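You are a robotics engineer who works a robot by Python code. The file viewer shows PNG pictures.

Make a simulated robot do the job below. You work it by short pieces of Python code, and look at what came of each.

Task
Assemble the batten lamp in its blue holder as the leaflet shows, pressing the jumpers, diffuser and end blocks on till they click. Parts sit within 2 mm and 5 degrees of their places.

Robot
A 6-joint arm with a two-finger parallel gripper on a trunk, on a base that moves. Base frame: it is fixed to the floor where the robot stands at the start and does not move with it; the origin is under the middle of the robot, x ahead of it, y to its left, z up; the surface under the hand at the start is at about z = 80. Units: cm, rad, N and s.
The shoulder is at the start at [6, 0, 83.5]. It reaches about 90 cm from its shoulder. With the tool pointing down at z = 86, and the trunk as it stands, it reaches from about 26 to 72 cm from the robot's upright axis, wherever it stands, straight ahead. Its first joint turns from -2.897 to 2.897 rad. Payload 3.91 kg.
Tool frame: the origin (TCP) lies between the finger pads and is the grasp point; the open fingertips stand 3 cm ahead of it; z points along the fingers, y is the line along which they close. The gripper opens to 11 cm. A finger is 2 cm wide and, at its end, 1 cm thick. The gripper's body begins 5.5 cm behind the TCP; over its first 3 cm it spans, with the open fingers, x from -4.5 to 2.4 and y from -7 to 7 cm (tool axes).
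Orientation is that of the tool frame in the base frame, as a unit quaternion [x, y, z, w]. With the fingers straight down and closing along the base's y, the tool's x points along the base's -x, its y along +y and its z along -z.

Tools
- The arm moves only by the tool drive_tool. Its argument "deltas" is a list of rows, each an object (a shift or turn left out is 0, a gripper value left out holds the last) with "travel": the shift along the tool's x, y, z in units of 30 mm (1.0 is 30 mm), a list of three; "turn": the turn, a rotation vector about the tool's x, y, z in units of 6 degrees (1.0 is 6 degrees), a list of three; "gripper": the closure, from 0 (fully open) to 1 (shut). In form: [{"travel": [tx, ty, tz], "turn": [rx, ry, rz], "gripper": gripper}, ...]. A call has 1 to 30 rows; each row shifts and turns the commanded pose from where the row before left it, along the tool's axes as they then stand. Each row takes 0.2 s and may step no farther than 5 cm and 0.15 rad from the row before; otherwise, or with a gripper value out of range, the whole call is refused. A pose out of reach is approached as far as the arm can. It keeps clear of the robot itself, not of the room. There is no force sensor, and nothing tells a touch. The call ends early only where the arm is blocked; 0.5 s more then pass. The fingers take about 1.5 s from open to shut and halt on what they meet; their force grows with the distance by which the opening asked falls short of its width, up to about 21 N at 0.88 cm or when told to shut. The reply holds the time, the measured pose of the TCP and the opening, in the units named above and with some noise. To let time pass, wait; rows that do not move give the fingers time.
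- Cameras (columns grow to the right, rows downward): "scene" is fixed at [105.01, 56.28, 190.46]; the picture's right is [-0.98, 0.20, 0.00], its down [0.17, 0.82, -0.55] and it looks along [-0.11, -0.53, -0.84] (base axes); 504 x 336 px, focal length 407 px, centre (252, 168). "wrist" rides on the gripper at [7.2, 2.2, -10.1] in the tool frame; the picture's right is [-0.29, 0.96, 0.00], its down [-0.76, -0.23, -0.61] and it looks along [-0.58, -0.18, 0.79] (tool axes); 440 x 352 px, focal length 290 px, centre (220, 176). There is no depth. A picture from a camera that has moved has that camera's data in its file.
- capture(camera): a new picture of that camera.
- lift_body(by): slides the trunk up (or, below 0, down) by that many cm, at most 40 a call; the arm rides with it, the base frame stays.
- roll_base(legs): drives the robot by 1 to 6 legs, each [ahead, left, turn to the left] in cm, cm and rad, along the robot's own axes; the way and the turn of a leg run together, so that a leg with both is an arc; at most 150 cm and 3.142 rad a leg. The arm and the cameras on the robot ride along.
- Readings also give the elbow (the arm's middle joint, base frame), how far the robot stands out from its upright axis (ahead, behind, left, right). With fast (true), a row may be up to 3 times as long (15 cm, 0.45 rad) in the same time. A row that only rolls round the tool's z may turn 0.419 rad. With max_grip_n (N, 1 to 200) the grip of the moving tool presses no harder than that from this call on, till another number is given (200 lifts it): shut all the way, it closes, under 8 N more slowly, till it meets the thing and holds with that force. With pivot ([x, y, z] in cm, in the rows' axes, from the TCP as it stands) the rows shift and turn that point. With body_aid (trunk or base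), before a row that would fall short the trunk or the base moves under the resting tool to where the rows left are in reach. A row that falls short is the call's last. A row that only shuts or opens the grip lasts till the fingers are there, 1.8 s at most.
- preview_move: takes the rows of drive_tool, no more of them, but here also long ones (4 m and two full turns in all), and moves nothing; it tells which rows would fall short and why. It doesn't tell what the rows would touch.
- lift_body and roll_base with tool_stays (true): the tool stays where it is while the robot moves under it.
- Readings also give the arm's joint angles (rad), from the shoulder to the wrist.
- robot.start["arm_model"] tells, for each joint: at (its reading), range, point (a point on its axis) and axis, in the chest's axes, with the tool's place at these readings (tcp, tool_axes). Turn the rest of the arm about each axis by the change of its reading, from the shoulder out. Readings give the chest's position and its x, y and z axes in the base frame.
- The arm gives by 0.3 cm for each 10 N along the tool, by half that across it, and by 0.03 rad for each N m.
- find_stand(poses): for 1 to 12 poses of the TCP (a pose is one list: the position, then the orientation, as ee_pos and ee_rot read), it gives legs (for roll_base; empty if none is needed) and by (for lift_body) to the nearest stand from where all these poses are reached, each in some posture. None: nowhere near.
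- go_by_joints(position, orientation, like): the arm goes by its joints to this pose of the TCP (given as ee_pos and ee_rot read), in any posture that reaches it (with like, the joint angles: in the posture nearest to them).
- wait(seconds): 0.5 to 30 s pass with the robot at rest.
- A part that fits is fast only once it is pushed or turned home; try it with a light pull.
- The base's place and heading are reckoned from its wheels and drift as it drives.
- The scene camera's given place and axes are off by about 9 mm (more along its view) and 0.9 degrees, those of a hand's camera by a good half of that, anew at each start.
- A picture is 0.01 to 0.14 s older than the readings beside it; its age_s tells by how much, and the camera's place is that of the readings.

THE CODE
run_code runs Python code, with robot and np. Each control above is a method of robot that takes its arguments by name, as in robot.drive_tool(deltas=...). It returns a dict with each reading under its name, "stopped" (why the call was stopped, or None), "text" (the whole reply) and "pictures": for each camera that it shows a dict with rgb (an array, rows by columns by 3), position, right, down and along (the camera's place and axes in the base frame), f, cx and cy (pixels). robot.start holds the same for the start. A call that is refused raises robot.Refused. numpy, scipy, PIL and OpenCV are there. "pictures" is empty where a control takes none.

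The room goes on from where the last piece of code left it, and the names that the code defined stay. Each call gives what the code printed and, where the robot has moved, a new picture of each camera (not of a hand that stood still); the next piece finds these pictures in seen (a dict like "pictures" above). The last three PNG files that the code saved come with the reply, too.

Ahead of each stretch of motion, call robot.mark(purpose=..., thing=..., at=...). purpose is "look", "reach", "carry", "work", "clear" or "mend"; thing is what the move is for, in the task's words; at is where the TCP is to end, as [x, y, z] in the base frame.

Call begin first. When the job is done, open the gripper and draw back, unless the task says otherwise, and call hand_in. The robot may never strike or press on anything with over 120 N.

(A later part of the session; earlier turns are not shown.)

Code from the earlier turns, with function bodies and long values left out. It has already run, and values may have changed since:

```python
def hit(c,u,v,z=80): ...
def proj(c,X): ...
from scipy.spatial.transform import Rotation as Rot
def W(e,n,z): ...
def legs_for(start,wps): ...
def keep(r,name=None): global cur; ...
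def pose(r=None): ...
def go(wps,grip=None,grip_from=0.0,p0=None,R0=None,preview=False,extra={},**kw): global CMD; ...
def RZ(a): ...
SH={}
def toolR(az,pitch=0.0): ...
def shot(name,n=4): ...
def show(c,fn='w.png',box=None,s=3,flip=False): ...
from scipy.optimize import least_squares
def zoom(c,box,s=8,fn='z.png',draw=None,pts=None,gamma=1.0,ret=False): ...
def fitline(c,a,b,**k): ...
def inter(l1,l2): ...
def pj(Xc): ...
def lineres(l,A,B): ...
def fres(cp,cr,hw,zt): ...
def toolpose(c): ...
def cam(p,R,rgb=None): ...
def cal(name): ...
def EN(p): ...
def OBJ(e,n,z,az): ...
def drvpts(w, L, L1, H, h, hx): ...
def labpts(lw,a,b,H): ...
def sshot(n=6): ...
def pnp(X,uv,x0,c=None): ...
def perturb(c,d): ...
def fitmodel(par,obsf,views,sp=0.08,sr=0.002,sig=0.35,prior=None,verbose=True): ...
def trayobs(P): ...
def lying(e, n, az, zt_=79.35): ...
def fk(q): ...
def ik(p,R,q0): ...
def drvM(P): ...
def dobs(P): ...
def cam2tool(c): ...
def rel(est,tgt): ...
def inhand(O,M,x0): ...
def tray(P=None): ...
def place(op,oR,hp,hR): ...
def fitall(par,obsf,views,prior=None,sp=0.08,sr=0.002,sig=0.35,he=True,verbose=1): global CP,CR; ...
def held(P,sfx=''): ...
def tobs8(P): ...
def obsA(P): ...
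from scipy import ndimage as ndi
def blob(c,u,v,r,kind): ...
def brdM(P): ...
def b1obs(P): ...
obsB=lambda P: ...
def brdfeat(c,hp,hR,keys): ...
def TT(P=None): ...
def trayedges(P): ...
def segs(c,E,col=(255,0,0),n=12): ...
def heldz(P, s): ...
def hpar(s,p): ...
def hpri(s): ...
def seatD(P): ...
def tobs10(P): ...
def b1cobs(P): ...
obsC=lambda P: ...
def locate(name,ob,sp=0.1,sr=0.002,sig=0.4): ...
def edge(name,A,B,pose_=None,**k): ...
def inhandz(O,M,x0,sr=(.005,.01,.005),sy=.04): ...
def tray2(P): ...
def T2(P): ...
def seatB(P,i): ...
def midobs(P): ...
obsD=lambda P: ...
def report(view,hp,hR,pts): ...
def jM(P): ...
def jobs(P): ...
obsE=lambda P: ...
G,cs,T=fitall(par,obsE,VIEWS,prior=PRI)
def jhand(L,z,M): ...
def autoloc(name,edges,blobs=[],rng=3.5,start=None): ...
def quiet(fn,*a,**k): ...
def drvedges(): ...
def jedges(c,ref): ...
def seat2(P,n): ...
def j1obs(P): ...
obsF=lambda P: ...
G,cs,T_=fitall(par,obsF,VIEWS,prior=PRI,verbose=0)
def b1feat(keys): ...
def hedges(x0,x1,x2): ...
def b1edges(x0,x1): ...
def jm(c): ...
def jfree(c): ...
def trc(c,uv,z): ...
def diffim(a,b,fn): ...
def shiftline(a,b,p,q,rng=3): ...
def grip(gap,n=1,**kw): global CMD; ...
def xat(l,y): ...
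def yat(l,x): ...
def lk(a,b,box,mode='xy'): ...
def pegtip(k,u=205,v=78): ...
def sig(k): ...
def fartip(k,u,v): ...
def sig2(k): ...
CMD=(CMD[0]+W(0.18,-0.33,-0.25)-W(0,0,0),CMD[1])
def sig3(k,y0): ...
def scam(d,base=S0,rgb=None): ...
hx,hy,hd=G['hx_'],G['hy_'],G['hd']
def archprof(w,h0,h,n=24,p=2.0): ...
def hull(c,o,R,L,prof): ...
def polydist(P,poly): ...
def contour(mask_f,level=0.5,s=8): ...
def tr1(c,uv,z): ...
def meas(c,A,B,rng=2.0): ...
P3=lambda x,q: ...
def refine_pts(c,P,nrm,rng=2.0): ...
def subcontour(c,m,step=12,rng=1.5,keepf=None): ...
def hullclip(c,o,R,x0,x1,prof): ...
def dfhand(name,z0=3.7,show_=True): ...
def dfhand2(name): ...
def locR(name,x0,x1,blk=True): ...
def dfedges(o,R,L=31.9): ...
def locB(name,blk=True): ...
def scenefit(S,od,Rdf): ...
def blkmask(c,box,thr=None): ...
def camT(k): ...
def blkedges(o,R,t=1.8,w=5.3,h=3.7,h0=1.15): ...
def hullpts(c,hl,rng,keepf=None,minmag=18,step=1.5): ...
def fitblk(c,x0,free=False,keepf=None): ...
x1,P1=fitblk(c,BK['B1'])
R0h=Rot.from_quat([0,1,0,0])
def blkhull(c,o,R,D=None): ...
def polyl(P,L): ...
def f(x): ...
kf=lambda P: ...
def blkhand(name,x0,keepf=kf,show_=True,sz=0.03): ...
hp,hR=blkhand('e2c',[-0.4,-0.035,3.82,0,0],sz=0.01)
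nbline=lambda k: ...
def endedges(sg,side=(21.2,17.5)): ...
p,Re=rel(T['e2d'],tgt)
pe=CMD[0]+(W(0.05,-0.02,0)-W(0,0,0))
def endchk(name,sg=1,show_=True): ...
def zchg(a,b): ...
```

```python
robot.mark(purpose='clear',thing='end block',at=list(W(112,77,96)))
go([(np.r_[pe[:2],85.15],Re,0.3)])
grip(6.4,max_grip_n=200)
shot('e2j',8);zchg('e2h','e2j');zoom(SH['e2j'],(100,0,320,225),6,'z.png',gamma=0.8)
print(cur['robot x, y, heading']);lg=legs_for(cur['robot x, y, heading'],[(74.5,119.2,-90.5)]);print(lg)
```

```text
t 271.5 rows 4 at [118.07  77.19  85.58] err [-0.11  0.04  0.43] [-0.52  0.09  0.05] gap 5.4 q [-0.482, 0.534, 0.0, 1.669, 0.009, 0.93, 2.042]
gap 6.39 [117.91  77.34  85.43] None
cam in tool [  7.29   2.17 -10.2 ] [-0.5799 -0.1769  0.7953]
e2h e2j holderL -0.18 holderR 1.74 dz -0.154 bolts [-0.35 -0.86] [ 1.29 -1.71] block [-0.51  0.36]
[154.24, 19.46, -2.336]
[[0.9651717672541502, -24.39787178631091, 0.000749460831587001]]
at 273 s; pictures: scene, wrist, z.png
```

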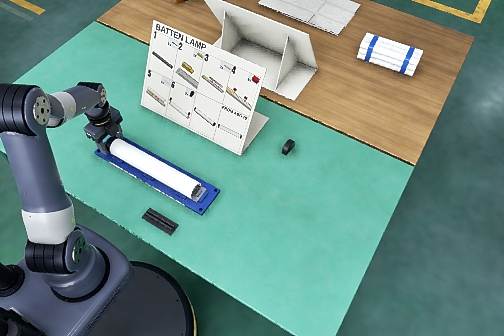

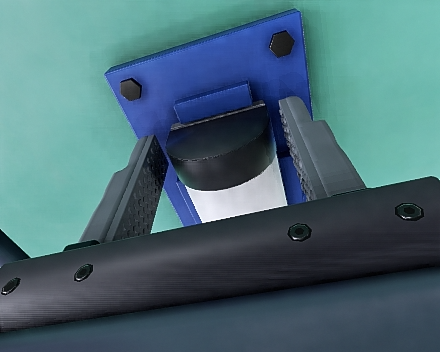

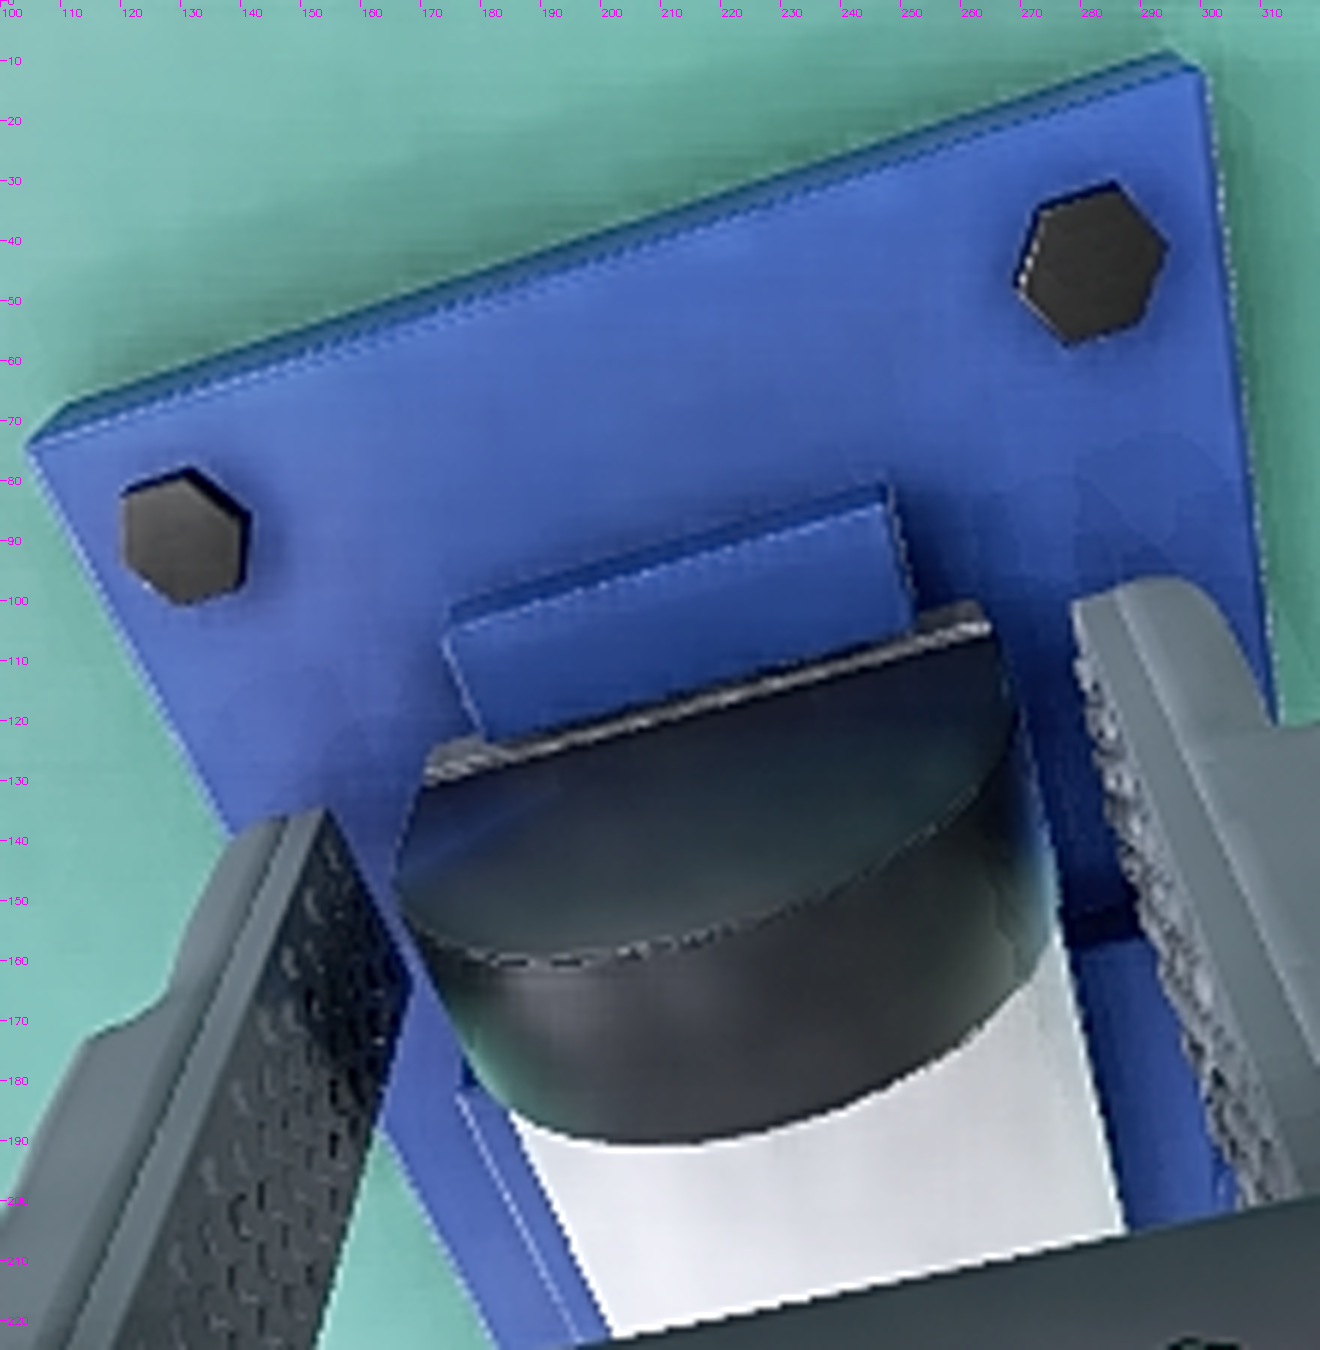

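```python
go([(W(118.1,77.3,91.0),Re,2.8),(W(106,74,95),toolR(245))],grip=1-7.8/11,grip_from=0.3,blend=2)
robot.mark(purpose='reach',thing='end block',at=list(W(68.7,47.4,83.6)))
r=keep(robot.roll_base(legs=[[0.96,-24.4,0.0]]));CMD=None
print(r['stopped'],r['t'],r['robot x, y, heading'],EN(np.r_[r['robot x, y, heading'][:2],0]),EN(pose()[0]))
c=shot('mv',6);c=cal('mv')
zoom(c,(0,0,440,260),3,'z.png',draw=segs(c,trayedges(G)[:2]+trayedges(G)[6:8],n=30)+segs(c,blkedges(*OBJ(x1[0],x1[1],G['zt'],x1[2])),n=1))
Rb1=toolR(355.1)
go([(W(70,62,94),toolR(325)),(W(68.8,47.4,88.6),Rb1,3.5)],preview=True)
```

```text
t 275.3 rows 12 at [105.7   74.12  95.3 ] err [-0.13  0.29  0.3 ] [-0.58  0.   -0.27] gap 7.8 q [-0.173, 0.363, 0.0, 1.574, 0.007, 1.196, 0.606]
None 277.2 [136.0, 35.78, -2.328] [ 74.43851437 119.31100527   0.        ] [81.57795652 73.12400638 95.29      ]
cam in tool [  7.15   2.26 -10.  ] [-0.5795 -0.1761  0.7958]
17 every row is in reach
at 277 s; pictures: scene, wrist, z.png
```

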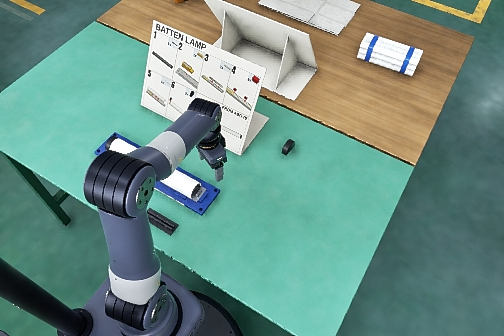

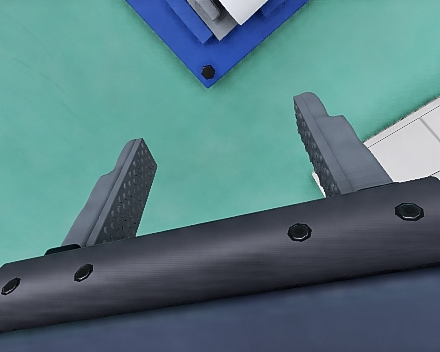

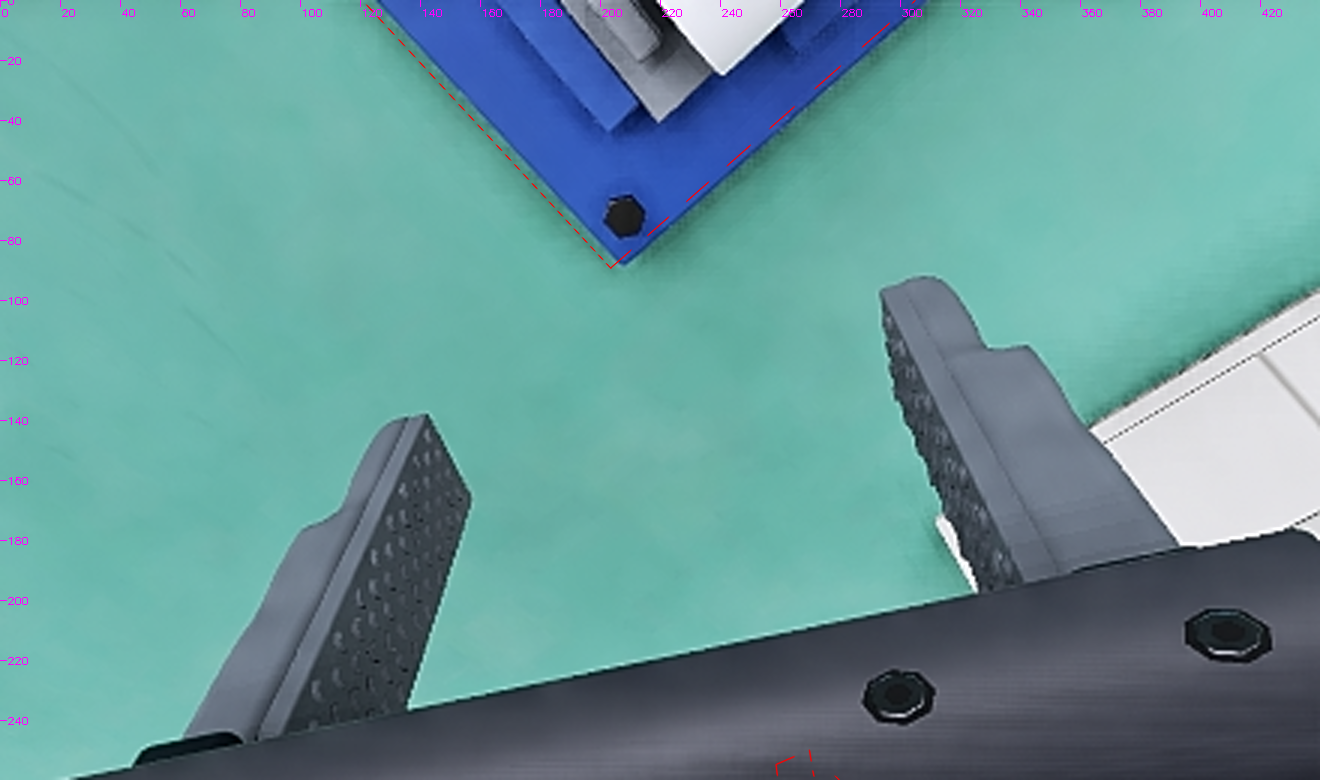

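```python
Gold=dict(G)
la=fitline(c,(129,3),(205,85),rng=3,trim=2,step=1);lb=fitline(c,(212,85),(305,3),rng=3,trim=2,step=1)
A=[hit(c,*q,G['z']-hd) for q in la];B=[hit(c,*q,G['z']-hd) for q in lb]
o1,R1=tray(G);print([R1.inv().apply(q-o1).round(2) for q in A+B])
qa=np.mean([R1.inv().apply(q-o1) for q in A],0);qb=[R1.inv().apply(q-o1) for q in B]
dx_=qa[0]+hx;dy_=qb[0][1]+hy;print(dx_,dy_)
G['e']+=dx_;G['n']+=dy_;H=TT(G)
e1_,n1_=x1[0]+dx_,x1[1]+dy_
go([(W(70,62,94),toolR(325)),(W(e1_-0.3,n1_,88.6),Rb1,3.5)])
c=shot('e1a',8);c=cal('e1a')
BD=dict(t=1.82,w=5.25,h=3.69,h0=1.2)
def fitblk(c,x0,keepf=None):
    x=np.array(x0[:3],float)
    for rng in (6,3,1.2):
        P=hullpts(c,blkhull(c,*OBJ(x[0],x[1],G['zt'],x[2])),rng,keepf,minmag=25)
        s=least_squares(lambda x:polydist(P,blkhull(c,*OBJ(x[0],x[1],G['zt'],x[2])))/0.3,x,loss='soft_l1');x=s.x
    print(x.round(2),len(P),np.median(abs(s.fun))*.3);return x,P
xb,P=fitblk(c,[e1_,n1_,-4.9]);hl=blkhull(c,*OBJ(xb[0],xb[1],G['zt'],xb[2]))
zoom(c,(150,50,290,150),8,'z.png',draw=[(hl[i-1],hl[i]) for i in range(len(hl))],gamma=0.7);print(EN(toolpose(SH['e1a'])[0]))
```

```text
[array([-21.23,   3.41,  -0.63]), array([-21.2 ,  -4.72,  -0.63]), array([-20.66,  -5.02,  -0.63]), array([-11.46,  -5.14,  -0.63])]
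0.2599844697336309 -0.10978947396554073
t 281.0 rows 17 at [69.1  47.3  88.36] err [ 0.09 -0.04 -0.24] [-0.   -0.   -0.06] gap 7.8 q [0.082, 1.182, 0.0, 0.391, 0.003, 1.567, -1.571]
cam in tool [  7.24   1.95 -10.03] [-0.582  -0.1758  0.794 ]
[69.42 47.16 -5.47] 127 0.1161174893563155
[69.07786478 47.17628933 88.32727671]
at 281 s; pictures: scene, wrist, z.png
```

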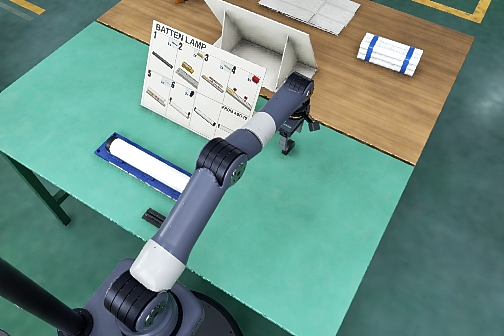

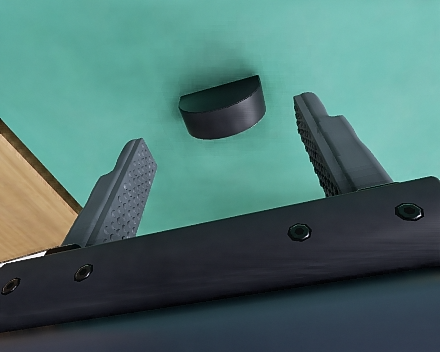

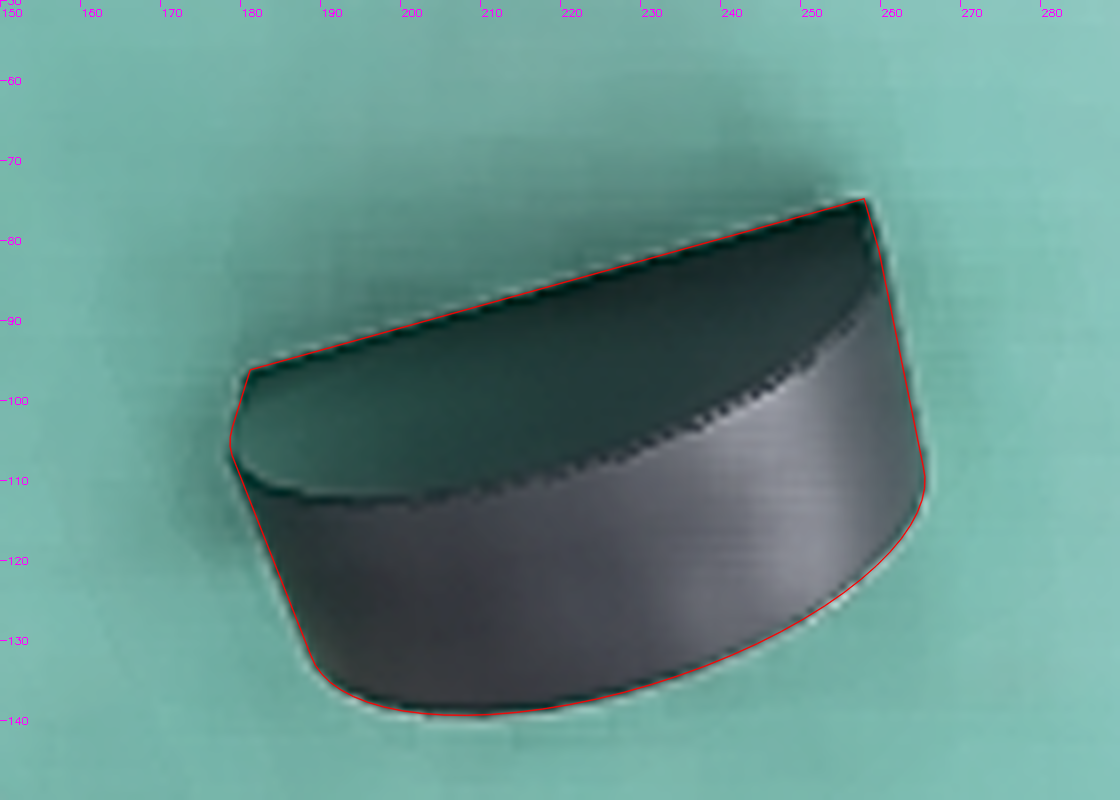

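```python
ob,Rbk=OBJ(xb[0],xb[1],G['zt'],xb[2])
tgt=place(ob,Rbk,np.array([-0.38,-0.035,3.9]),R0h);p,Rg=rel(toolpose(SH['e1a']),tgt);print(EN(p),EN(tgt[0]),np.degrees((Rg*CMD[1].inv()).as_rotvec()))
p=p+np.array([0,0,-0.1])
go([(p+[0,0,2.5],Rg,2.0),(p,Rg,1.6)],blend=0.8)
c=shot('e1b',8);pp,RR=toolpose(c);print(EN(pp));h0=RR.inv().apply(ob-pp);print(h0)
ct=cam(np.zeros(3),Rot.identity(),c['rgb'])
def blkfree(name,x0):
    ct=cam(np.zeros(3),Rot.identity(),SH[name]['rgb']);x=np.array(x0,float);po=lambda x:(x[:3],Rot.from_rotvec([0,0,x[3]])*R0h)
    for rng in (5,2,1.2):
        P=hullpts(ct,blkhull(ct,*po(x)),rng,lambda P:~((P[:,0]>266)&(P[:,1]<140)),minmag=25)
        x=least_squares(lambda y:polydist(P,blkhull(ct,*po(y)))/0.3,x,loss='soft_l1').x
    print(name,x[:3].round(3),np.degrees(x[3]).round(2));return x
blkfree('e2b',[-0.4,-0.15,3.82,0]);xf=blkfree('e1b',list(h0)+[0])
```

```text
[68.98046422 47.32588809 83.95003061] [69.04255599 47.23433048 83.67730733] [ 0.01380164  0.01148156 -0.5077748 ]
t 282.3 rows 5 at [68.98 47.2  83.58] err [-0.09 -0.09 -0.27] [-0.   -0.27 -0.22] gap 7.8 q [0.084, 1.216, 0.0, 0.464, 0.002, 1.461, -1.562]
cam in tool [  7.24   2.22 -10.14] [-0.5814 -0.1771  0.7941]
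[68.9571533  47.19976566 83.6026742 ]
[-4.51705154e-01  1.53530779e-04  3.82656933e+00]
e2b [-0.404 -0.169  3.835] 0.34
e1b [-0.399 -0.009  3.799] -0.23
at 282 s; pictures: scene, wrist
```

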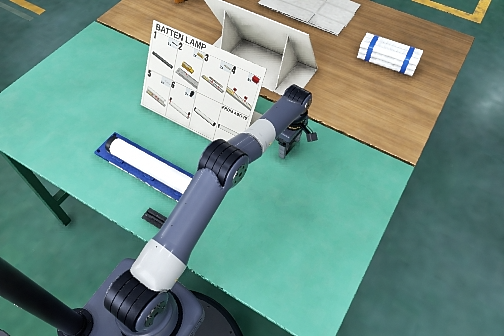

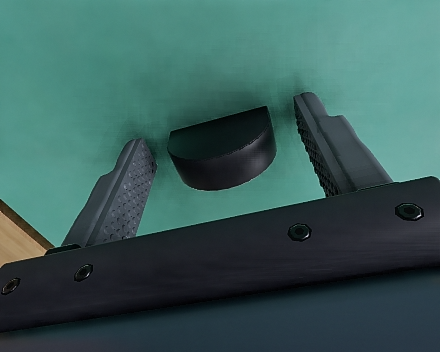

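```python
grip(0)
c=shot('e1c',8)
hp,hR=blkhand('e1c',[-0.4,-0.035,3.79,0,0],sz=0.01,show_=False)
if 5.2<cur['finger_gap']<5.45:
    robot.mark(purpose='carry',thing='end block',at=list(W(83.55,77.4,85.35)))
    o2,R2=tray2(G);tgt=place(T2(G)(-17.3,0,4.7),R2,hp,hR);print(EN(tgt[0]))
    pf=tgt[0]+(W(0.0,0.0,0.2)-W(0,0,0))
    go([(CMD[0]+[0,0,4.0]+(W(0,0.5,0)-W(0,0,0)),CMD[1],2.0),(W(72,63,91.5),toolR(357)),(pf,tgt[1],3.0)],blend=4)
    c=shot('e1d',8);c=cal('e1d')
    zoom(c,(100,0,330,225),6,'z.png',draw=segs(c,endedges(-1),n=5),gamma=0.8);print(nbline('e1c'),nbline('e1d'))
```

```text
gap 5.31 [68.94 47.21 83.61] None
cam in tool [  7.28   2.1  -10.19] [-0.5823 -0.1748  0.7939]
e1c xyz [-0.436 -0.046  3.79 ] yaw -0.15 pitch -0.07 95 0.06515329131909908
[83.20973993 77.43119675 90.02408166]
t 286.8 rows 14 at [83.32 77.5  90.13] err [ 0.13 -0.03 -0.09] [-0.09 -0.16  0.16] gap 5.31 q [-0.239, 0.347, 0.0, 1.772, 0.002, 1.021, -1.333]
cam in tool [ 7.18  2.17 -9.95] [-0.5812 -0.1774  0.7943]
(array([176.33601084, 130.54502652]), array([258.22732321, 108.44230455])) (array([176.37262241, 130.62870477]), array([258.03913124, 107.73954002]))
at 287 s; pictures: scene, wrist, z.png
```

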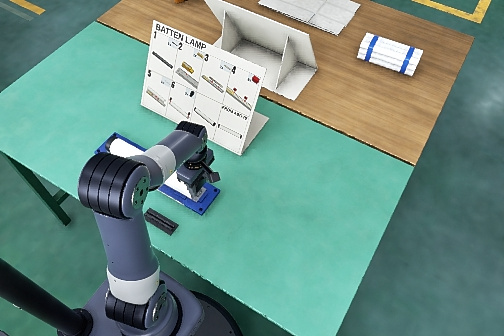

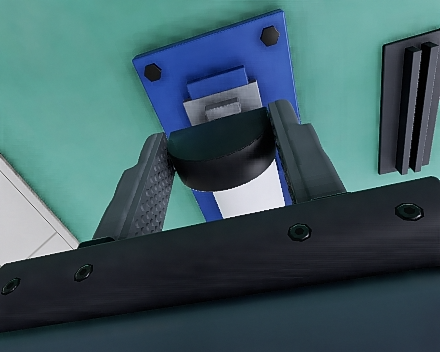

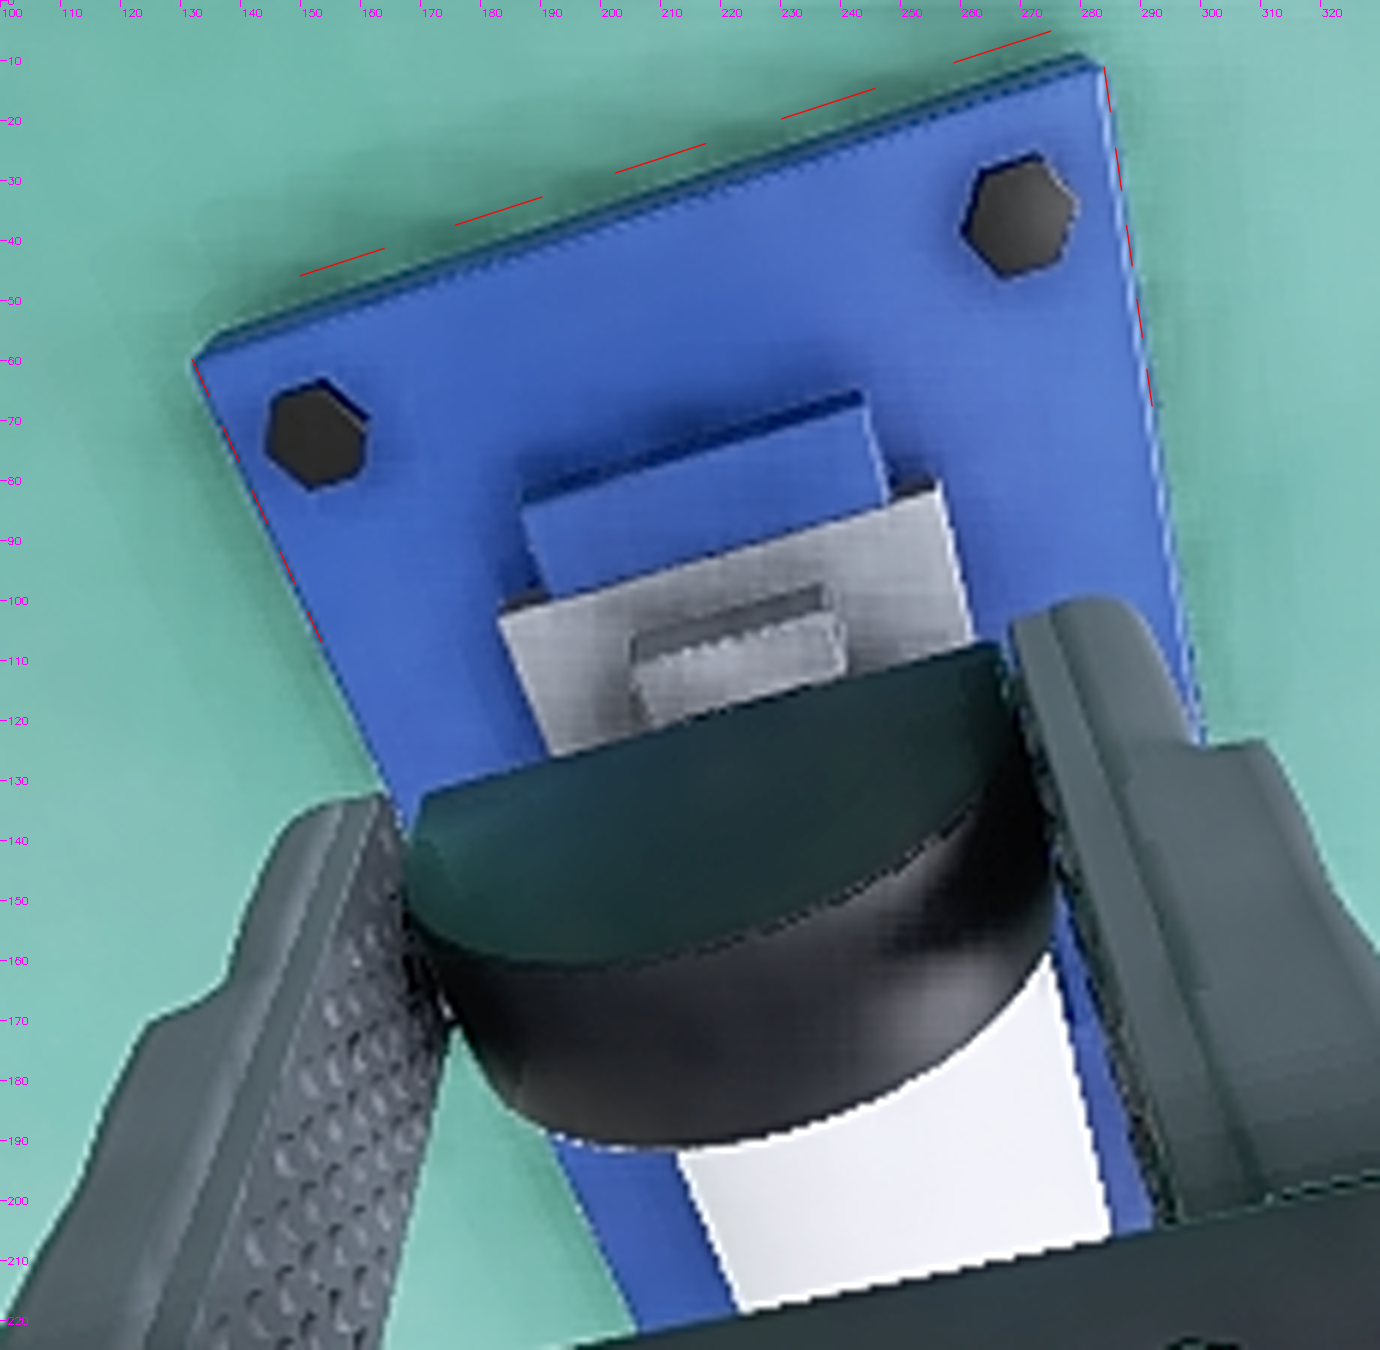

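```python
G['e']+=0.35;H=TT(G);o1,R1=tray(G)
E=endedges(-1,side=(21.2,17.2))+[(H(-11,-hy,-hd),H(-7,-hy,-hd))]
ps=autoloc('e1d',E,rng=3);c=cam(*ps,SH['e1d']['rgb']);print(EN(ps[0]))
dr=segs(c,E,n=5)
for nm,A,B in [('tray end',(-18.05,2.4,0),(-18.05,-2.4,0)),('trayL',(-17.9,-2.6,0),(-16.5,-2.6,0)),('trayR',(-17.9,2.6,0),(-16.7,2.6,0)),('lug base',(-17.45,1.0,0),(-17.45,-1.0,0)),('lug top',(-17.45,1.0,.93),(-17.45,-1.0,.93))]:
    a,b,l=meas(c,A,B,1.5);print(nm,a,b);dr.append((*l,(0,255,0)))
print('bolts',tr1(c,(152.8,73),-hd+.3),tr1(c,(269.7,36.3),-hd+.3))
zoom(c,(120,0,310,140),8,'z.png',draw=dr)
def rep(name,hp,hR):
    p,R=T[name];print(name,'block in holder frame',R1.inv().apply(p+R.apply(hp)-o1).round(3),np.degrees((R1.inv()*R*hR).as_rotvec()).round(2))
rep('e1d',hp,hR)
```

```text
shift [-0.14  0.07  0.07] [ 0.01 -0.01 -0.17] res [ 0.2 -0.3  0.2  0.   0.1  0.  -0.1 -0.3]
[83.18695546 77.54372191 90.13118422]
tray end [-18.233   2.39 ] [-18.214  -2.386]
trayL [-17.901  -2.594] [-16.501  -2.588]
trayR [-17.9     2.595] [-16.701   2.588]
lug base [-17.681   0.957] [-17.188  -0.968]
lug top [-17.658   0.996] [-17.617  -0.993]
bolts [-20.612  -3.821  -0.331] [-20.632   3.918  -0.331]
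e1d block in holder frame [-17.712   0.048   4.808] [ 0.03 -0.17  0.11]
at 287 s; pictures: z.png
```

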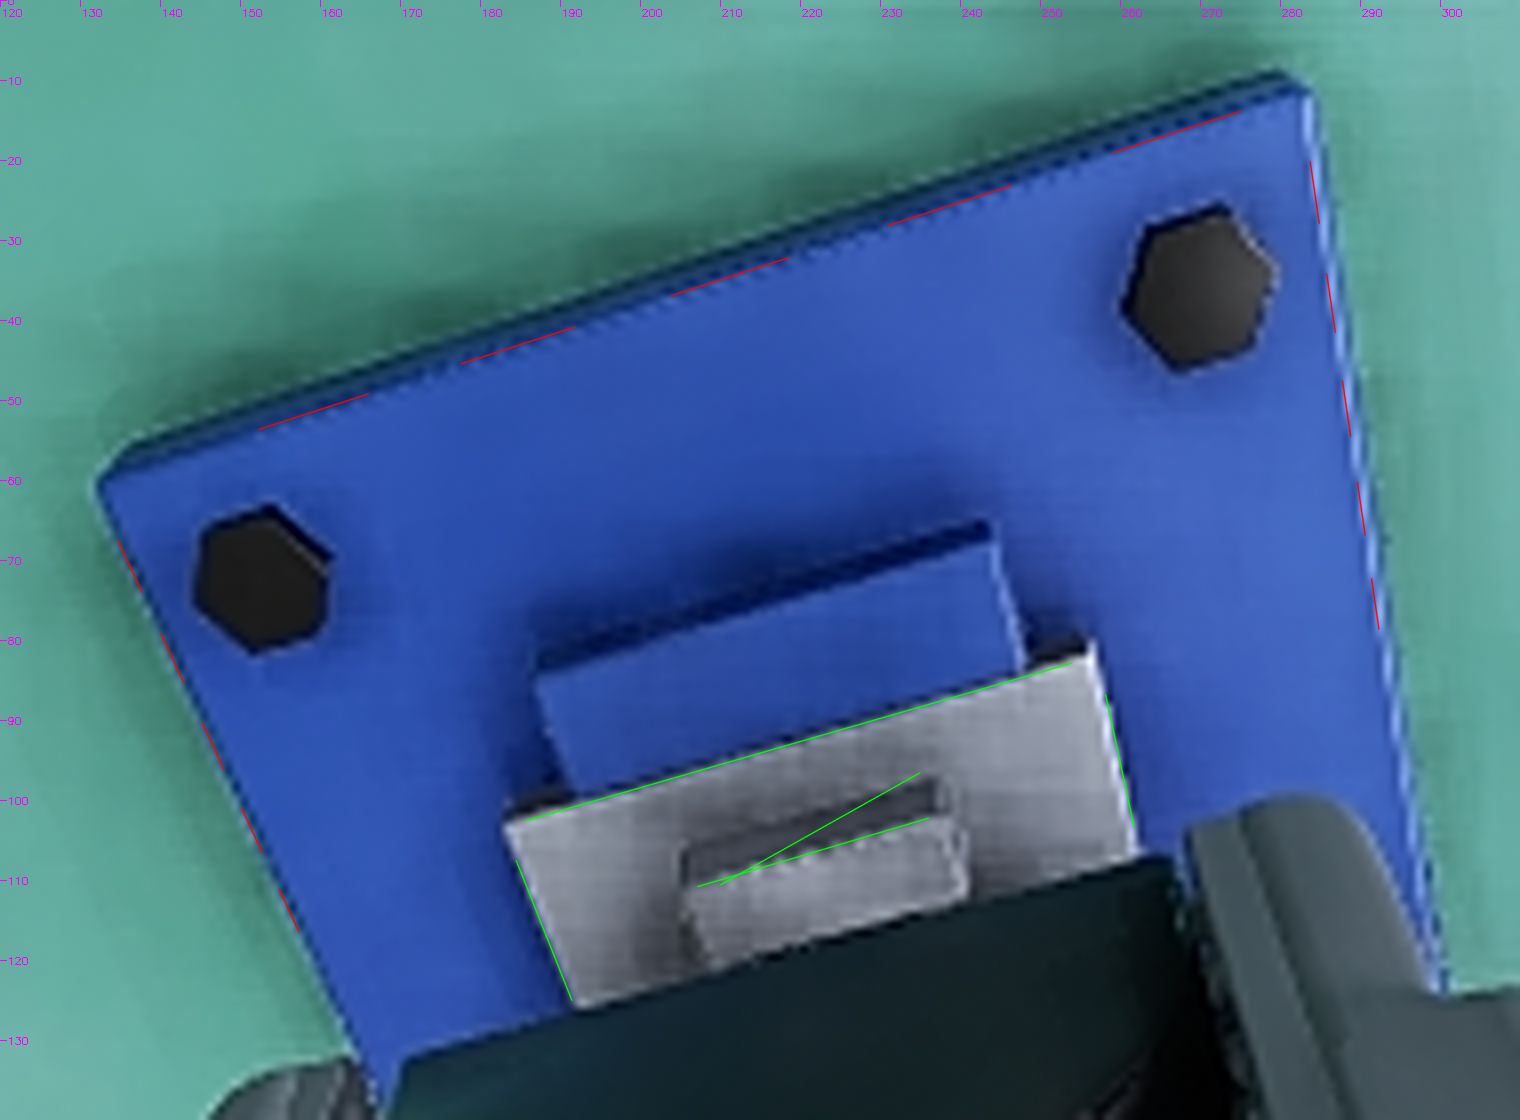

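```python
G['e']-=0.23;H=TT(G);o1,R1=tray(G)
def boltc(c,q):
    im=c['rgb'].astype(float);u,v=int(q[0]),int(q[1]);sub=im[v-16:v+17,u-16:u+17];m=np.clip((70-(sub[...,2]-sub[...,0]))/40,0,1)*(sub[...,1]<110)
    lab,n=ndi.label(m>0.5);k=lab==lab[16,16];k=ndi.binary_dilation(k);cy,cx=ndi.center_of_mass(m*k);return np.array([cx+u-16+.5,cy+v-16+.5])
BOLT=[]
cc=cam(*T['e2e'],SH['e2e']['rgb']);oo,RRo=tray(Gold)
for q in ((137,81),(278,38)): BOLT.append(RRo.inv().apply(hit(cc,*boltc(cc,q),G['z']-hd+.2)-oo))
print(BOLT)
def locE(name,sg=-1):
    c=cal(name) if name not in T else cam(*T[name],SH[name]['rgb']);ob=[]
    for b in BOLT:
        X=H(sg*b[0],sg*b[1],b[2]);ob.append((X,boltc(c,proj(c,X))))
    ps=quiet(locate,name,ob,sr=0.003,sig=0.2);c=cam(*ps,SH[name]['rgb'])
    a,b,l=meas(c,(sg*18.0,2.2,0),(sg*18.0,-2.2,0),2.5);print('tray end',a,b);rep(name,hp,hR);return c,l
c,l=locE('e1d')
p=CMD[0]+(W(0.34,-0.05,-3.45)-W(0,0,0));Re=RZ(-0.1)*CMD[1]
go([(p+[0,0,2.7],Re,0.8),(p,Re,1.2)],blend=0.3)
shot('e1e',8);c,l=locE('e1e')
for nm,A,B in [('trayL',(-17.95,-2.6,0),(-17.4,-2.6,0)),('trayR',(-17.95,2.6,0),(-17.4,2.6,0))]:
    a,b,l2=meas(c,A,B,1.5);print(nm,a,b)
zoom(c,(100,0,320,225),6,'z.png',draw=[l],gamma=0.8)
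```

```text
[array([20.39297984,  3.89681329, -0.43050902]), array([20.39285778, -3.89623019, -0.43050902])]
tray end [-18.017   2.199] [-17.997  -2.2  ]
e1d block in holder frame [-1.7487e+01  6.0000e-03  4.8210e+00] [ 0.04 -0.11  0.16]
t 288.2 rows 5 at [83.8  77.4  86.64] err [ 0.2  -0.16 -0.13] [-0.2  -0.11  0.15] gap 5.31 q [-0.248, 0.415, 0.0, 1.808, 0.002, 0.916, -1.325]
cam in tool [  7.37   2.12 -10.16] [-0.5806 -0.1757  0.795 ]
tray end [-18.038   2.198] [-17.987  -2.201]
e1e block in holder frame [-17.162  -0.072   1.417] [-0.03 -0.14  0.11]
trayL [-17.945  -2.64 ] [-17.394  -2.646]
trayR [-17.951   2.551] [-17.401   2.566]
at 288 s; pictures: scene, wrist, z.png
```

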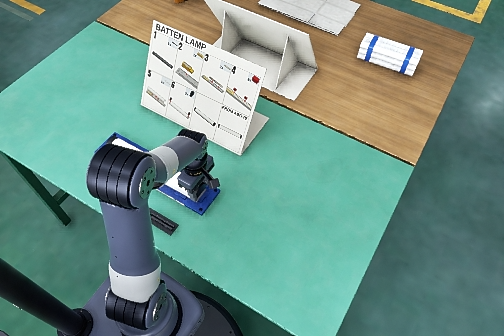

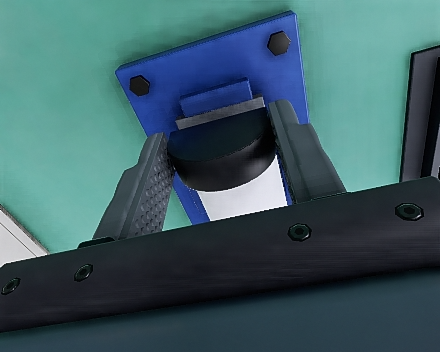

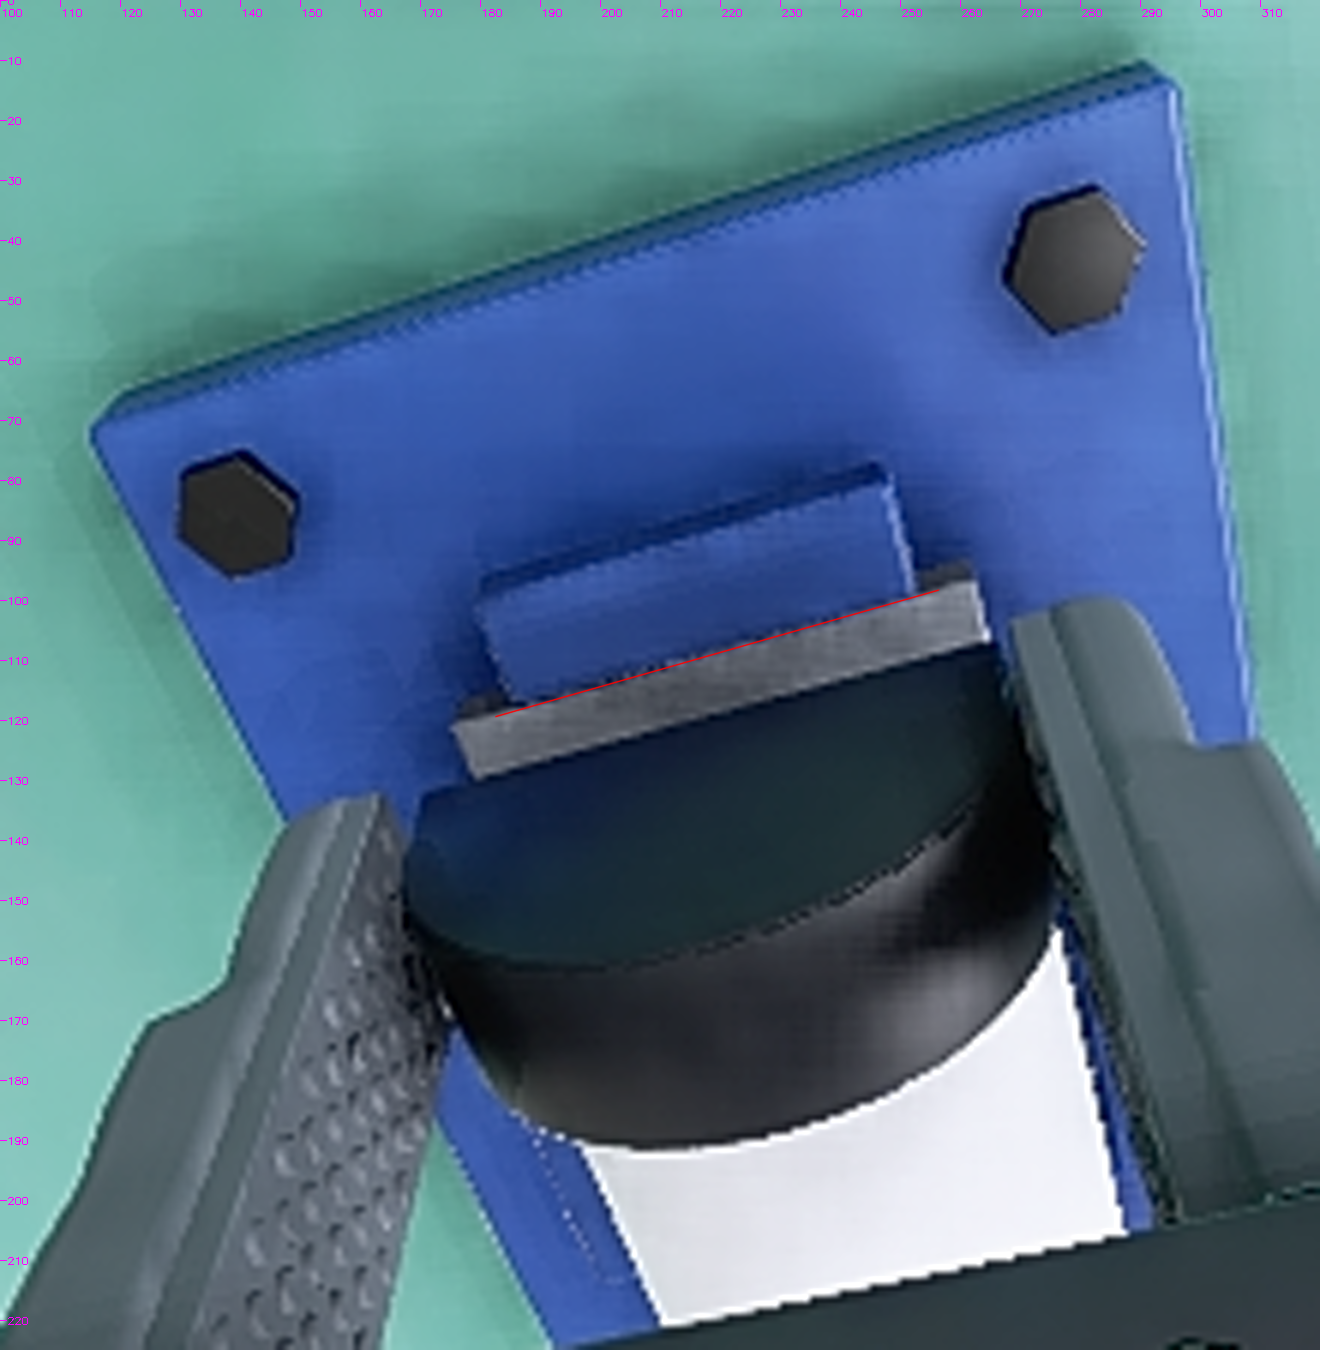

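```python
robot.mark(purpose='work',thing='end block',at=list(W(83.8,77.42,85.4)))
pe=CMD[0]+(W(0.10,0.03,0)-W(0,0,0));print(pe[2])
go([(np.r_[pe[:2],pe[2]-0.25],Re,0.25),(np.r_[pe[:2],85.3],Re,0.35)],blend=0.05)
shot('e1f',8);c,l=locE('e1f')
zc=R1.inv().apply(T['e1f'][0]+T['e1f'][1].apply(hp)-o1)[2]
if zc<0.45:
    go([(np.r_[pe[:2],84.55],Re,0.25)])
    shot('e1g',8);c,l=locE('e1g');zchg('e1f','e1g')
zoom(c,(100,0,320,225),6,'z.png',gamma=0.8)
```

```text
86.77408166159704
t 289.8 rows 7 at [83.6  77.47 85.52] err [0.   0.08 0.22] [-0.09 -0.16  0.15] gap 5.31 q [-0.25, 0.442, 0.0, 1.819, 0.003, 0.881, -1.325]
cam in tool [  7.11   2.18 -10.09] [-0.5815 -0.1769  0.7941]
tray end [-17.914   2.203] [-17.894  -2.214]
e1f block in holder frame [-17.081  -0.056   0.192] [ 0.02 -0.17  0.14]
t 291.0 rows 5 at [83.59 77.48 85.49] err [0.   0.09 0.94] [-0.3  -0.07  0.26] gap 5.35 q [-0.25, 0.443, 0.0, 1.819, 0.003, 0.874, -1.325]
cam in tool [  7.06   2.22 -10.07] [-0.5814 -0.1777  0.7939]
tray end [-17.912   2.203] [-17.897  -2.214]
e1g block in holder frame [-17.077  -0.064   0.174] [-0.19 -0.25  0.14]
e1f e1g holderL 0.19 holderR 0.37 dz -0.014 bolts [ 0.15 -0.08] [0.34 0.06] block [0.09 0.2 ]
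at 291 s; pictures: scene, wrist, z.png
```

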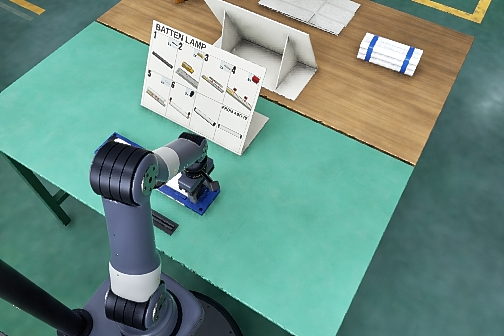

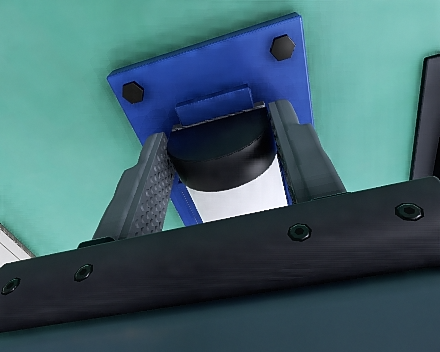

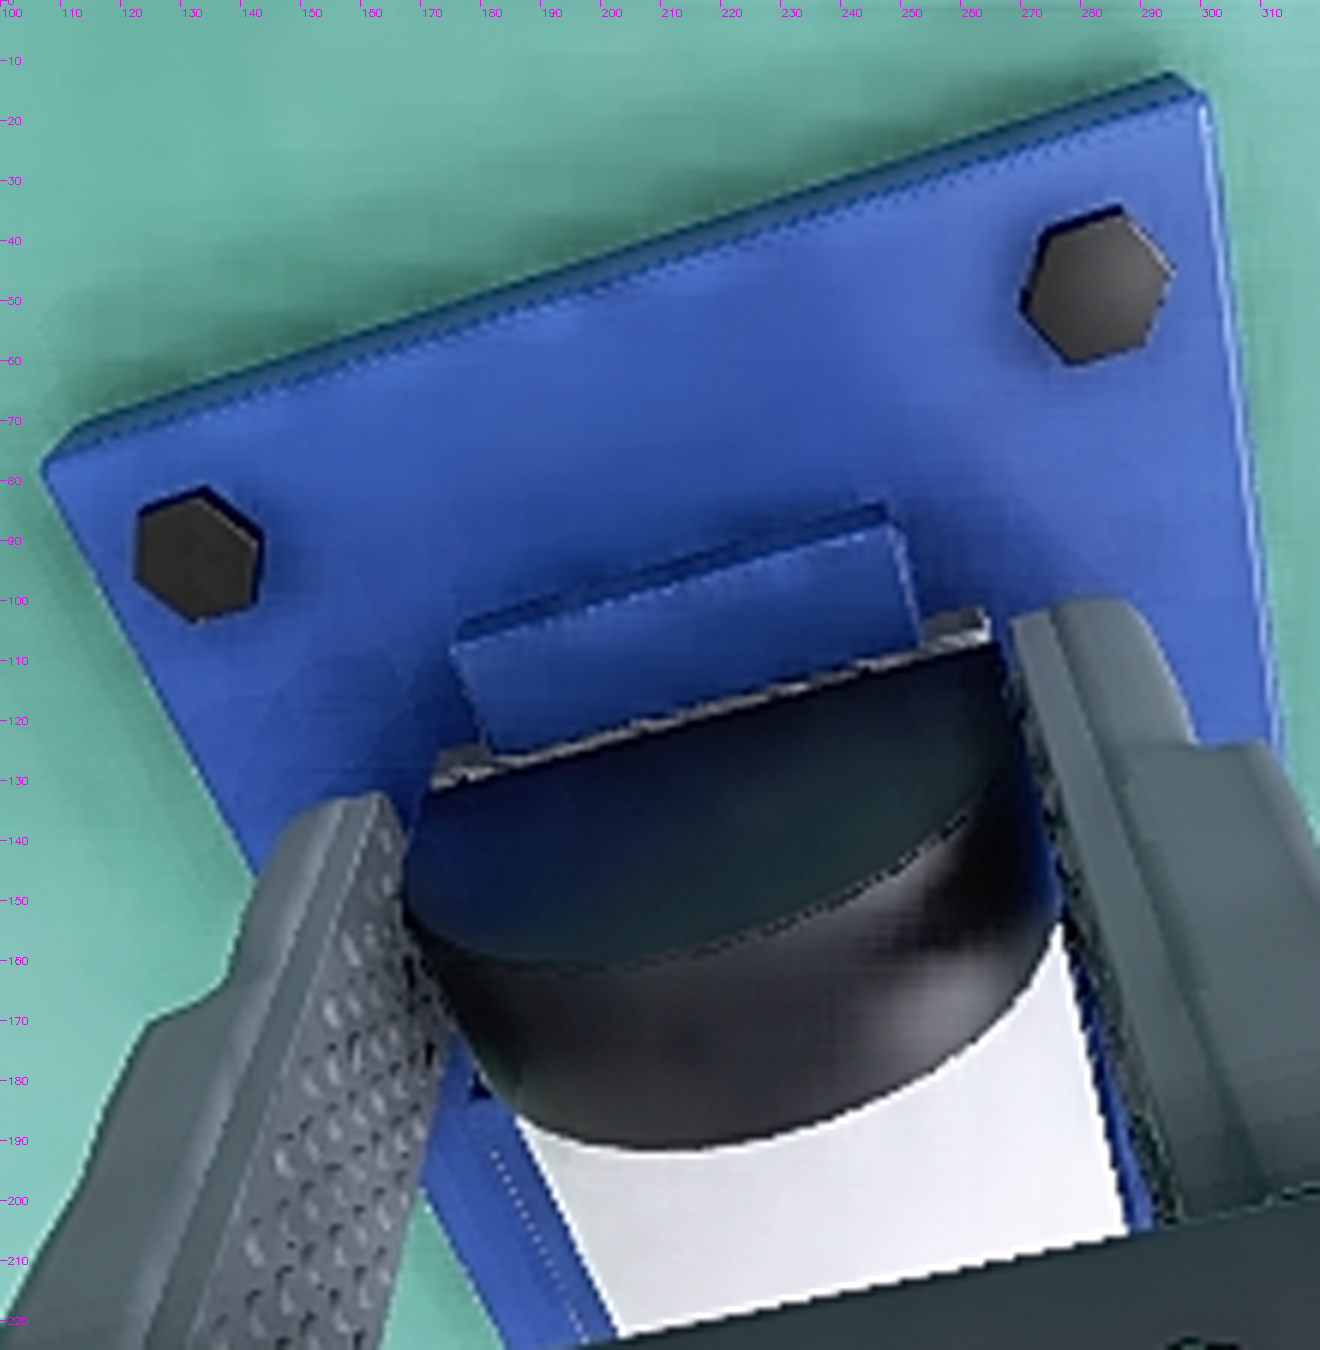

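```python
go([(np.r_[pe[:2],85.45],Re,0.5)])
grip(0,max_grip_n=1.1)
shot('e1h',8)
go([(np.r_[pe[:2],85.88],Re,0.2)])
shot('e1i',8);zchg('e1h','e1i')
diffim('e1h','e1i','d1.png');zoom(SH['e1i'],(100,0,320,225),6,'z.png',gamma=0.8)
```

```text
t 292.0 rows 4 at [83.59 77.46 85.5 ] err [-0.01  0.08  0.05] [-0.3  -0.07  0.26] gap 5.34 q [-0.248, 0.44, 0.0, 1.82, 0.005, 0.876, -1.326]
gap 5.4 [83.57 77.46 85.47] None
cam in tool [  7.19   2.19 -10.13] [-0.581  -0.1771  0.7944]
t 293.7 rows 4 at [83.68 77.53 85.79] err [ 0.1   0.07 -0.09] [-0.34 -0.18  0.36] gap 5.41 q [-0.248, 0.431, 0.0, 1.82, 0.005, 0.887, -1.326]
cam in tool [  7.14   2.09 -10.21] [-0.5794 -0.179   0.7951]
e1h e1i holderL 2.75 holderR -2.22 dz 0.399 bolts [ 1.24 -2.31] [-1.71 -1.47] block [-0.18 -0.43]
at 294 s; pictures: scene, wrist, d1.png, z.png
```

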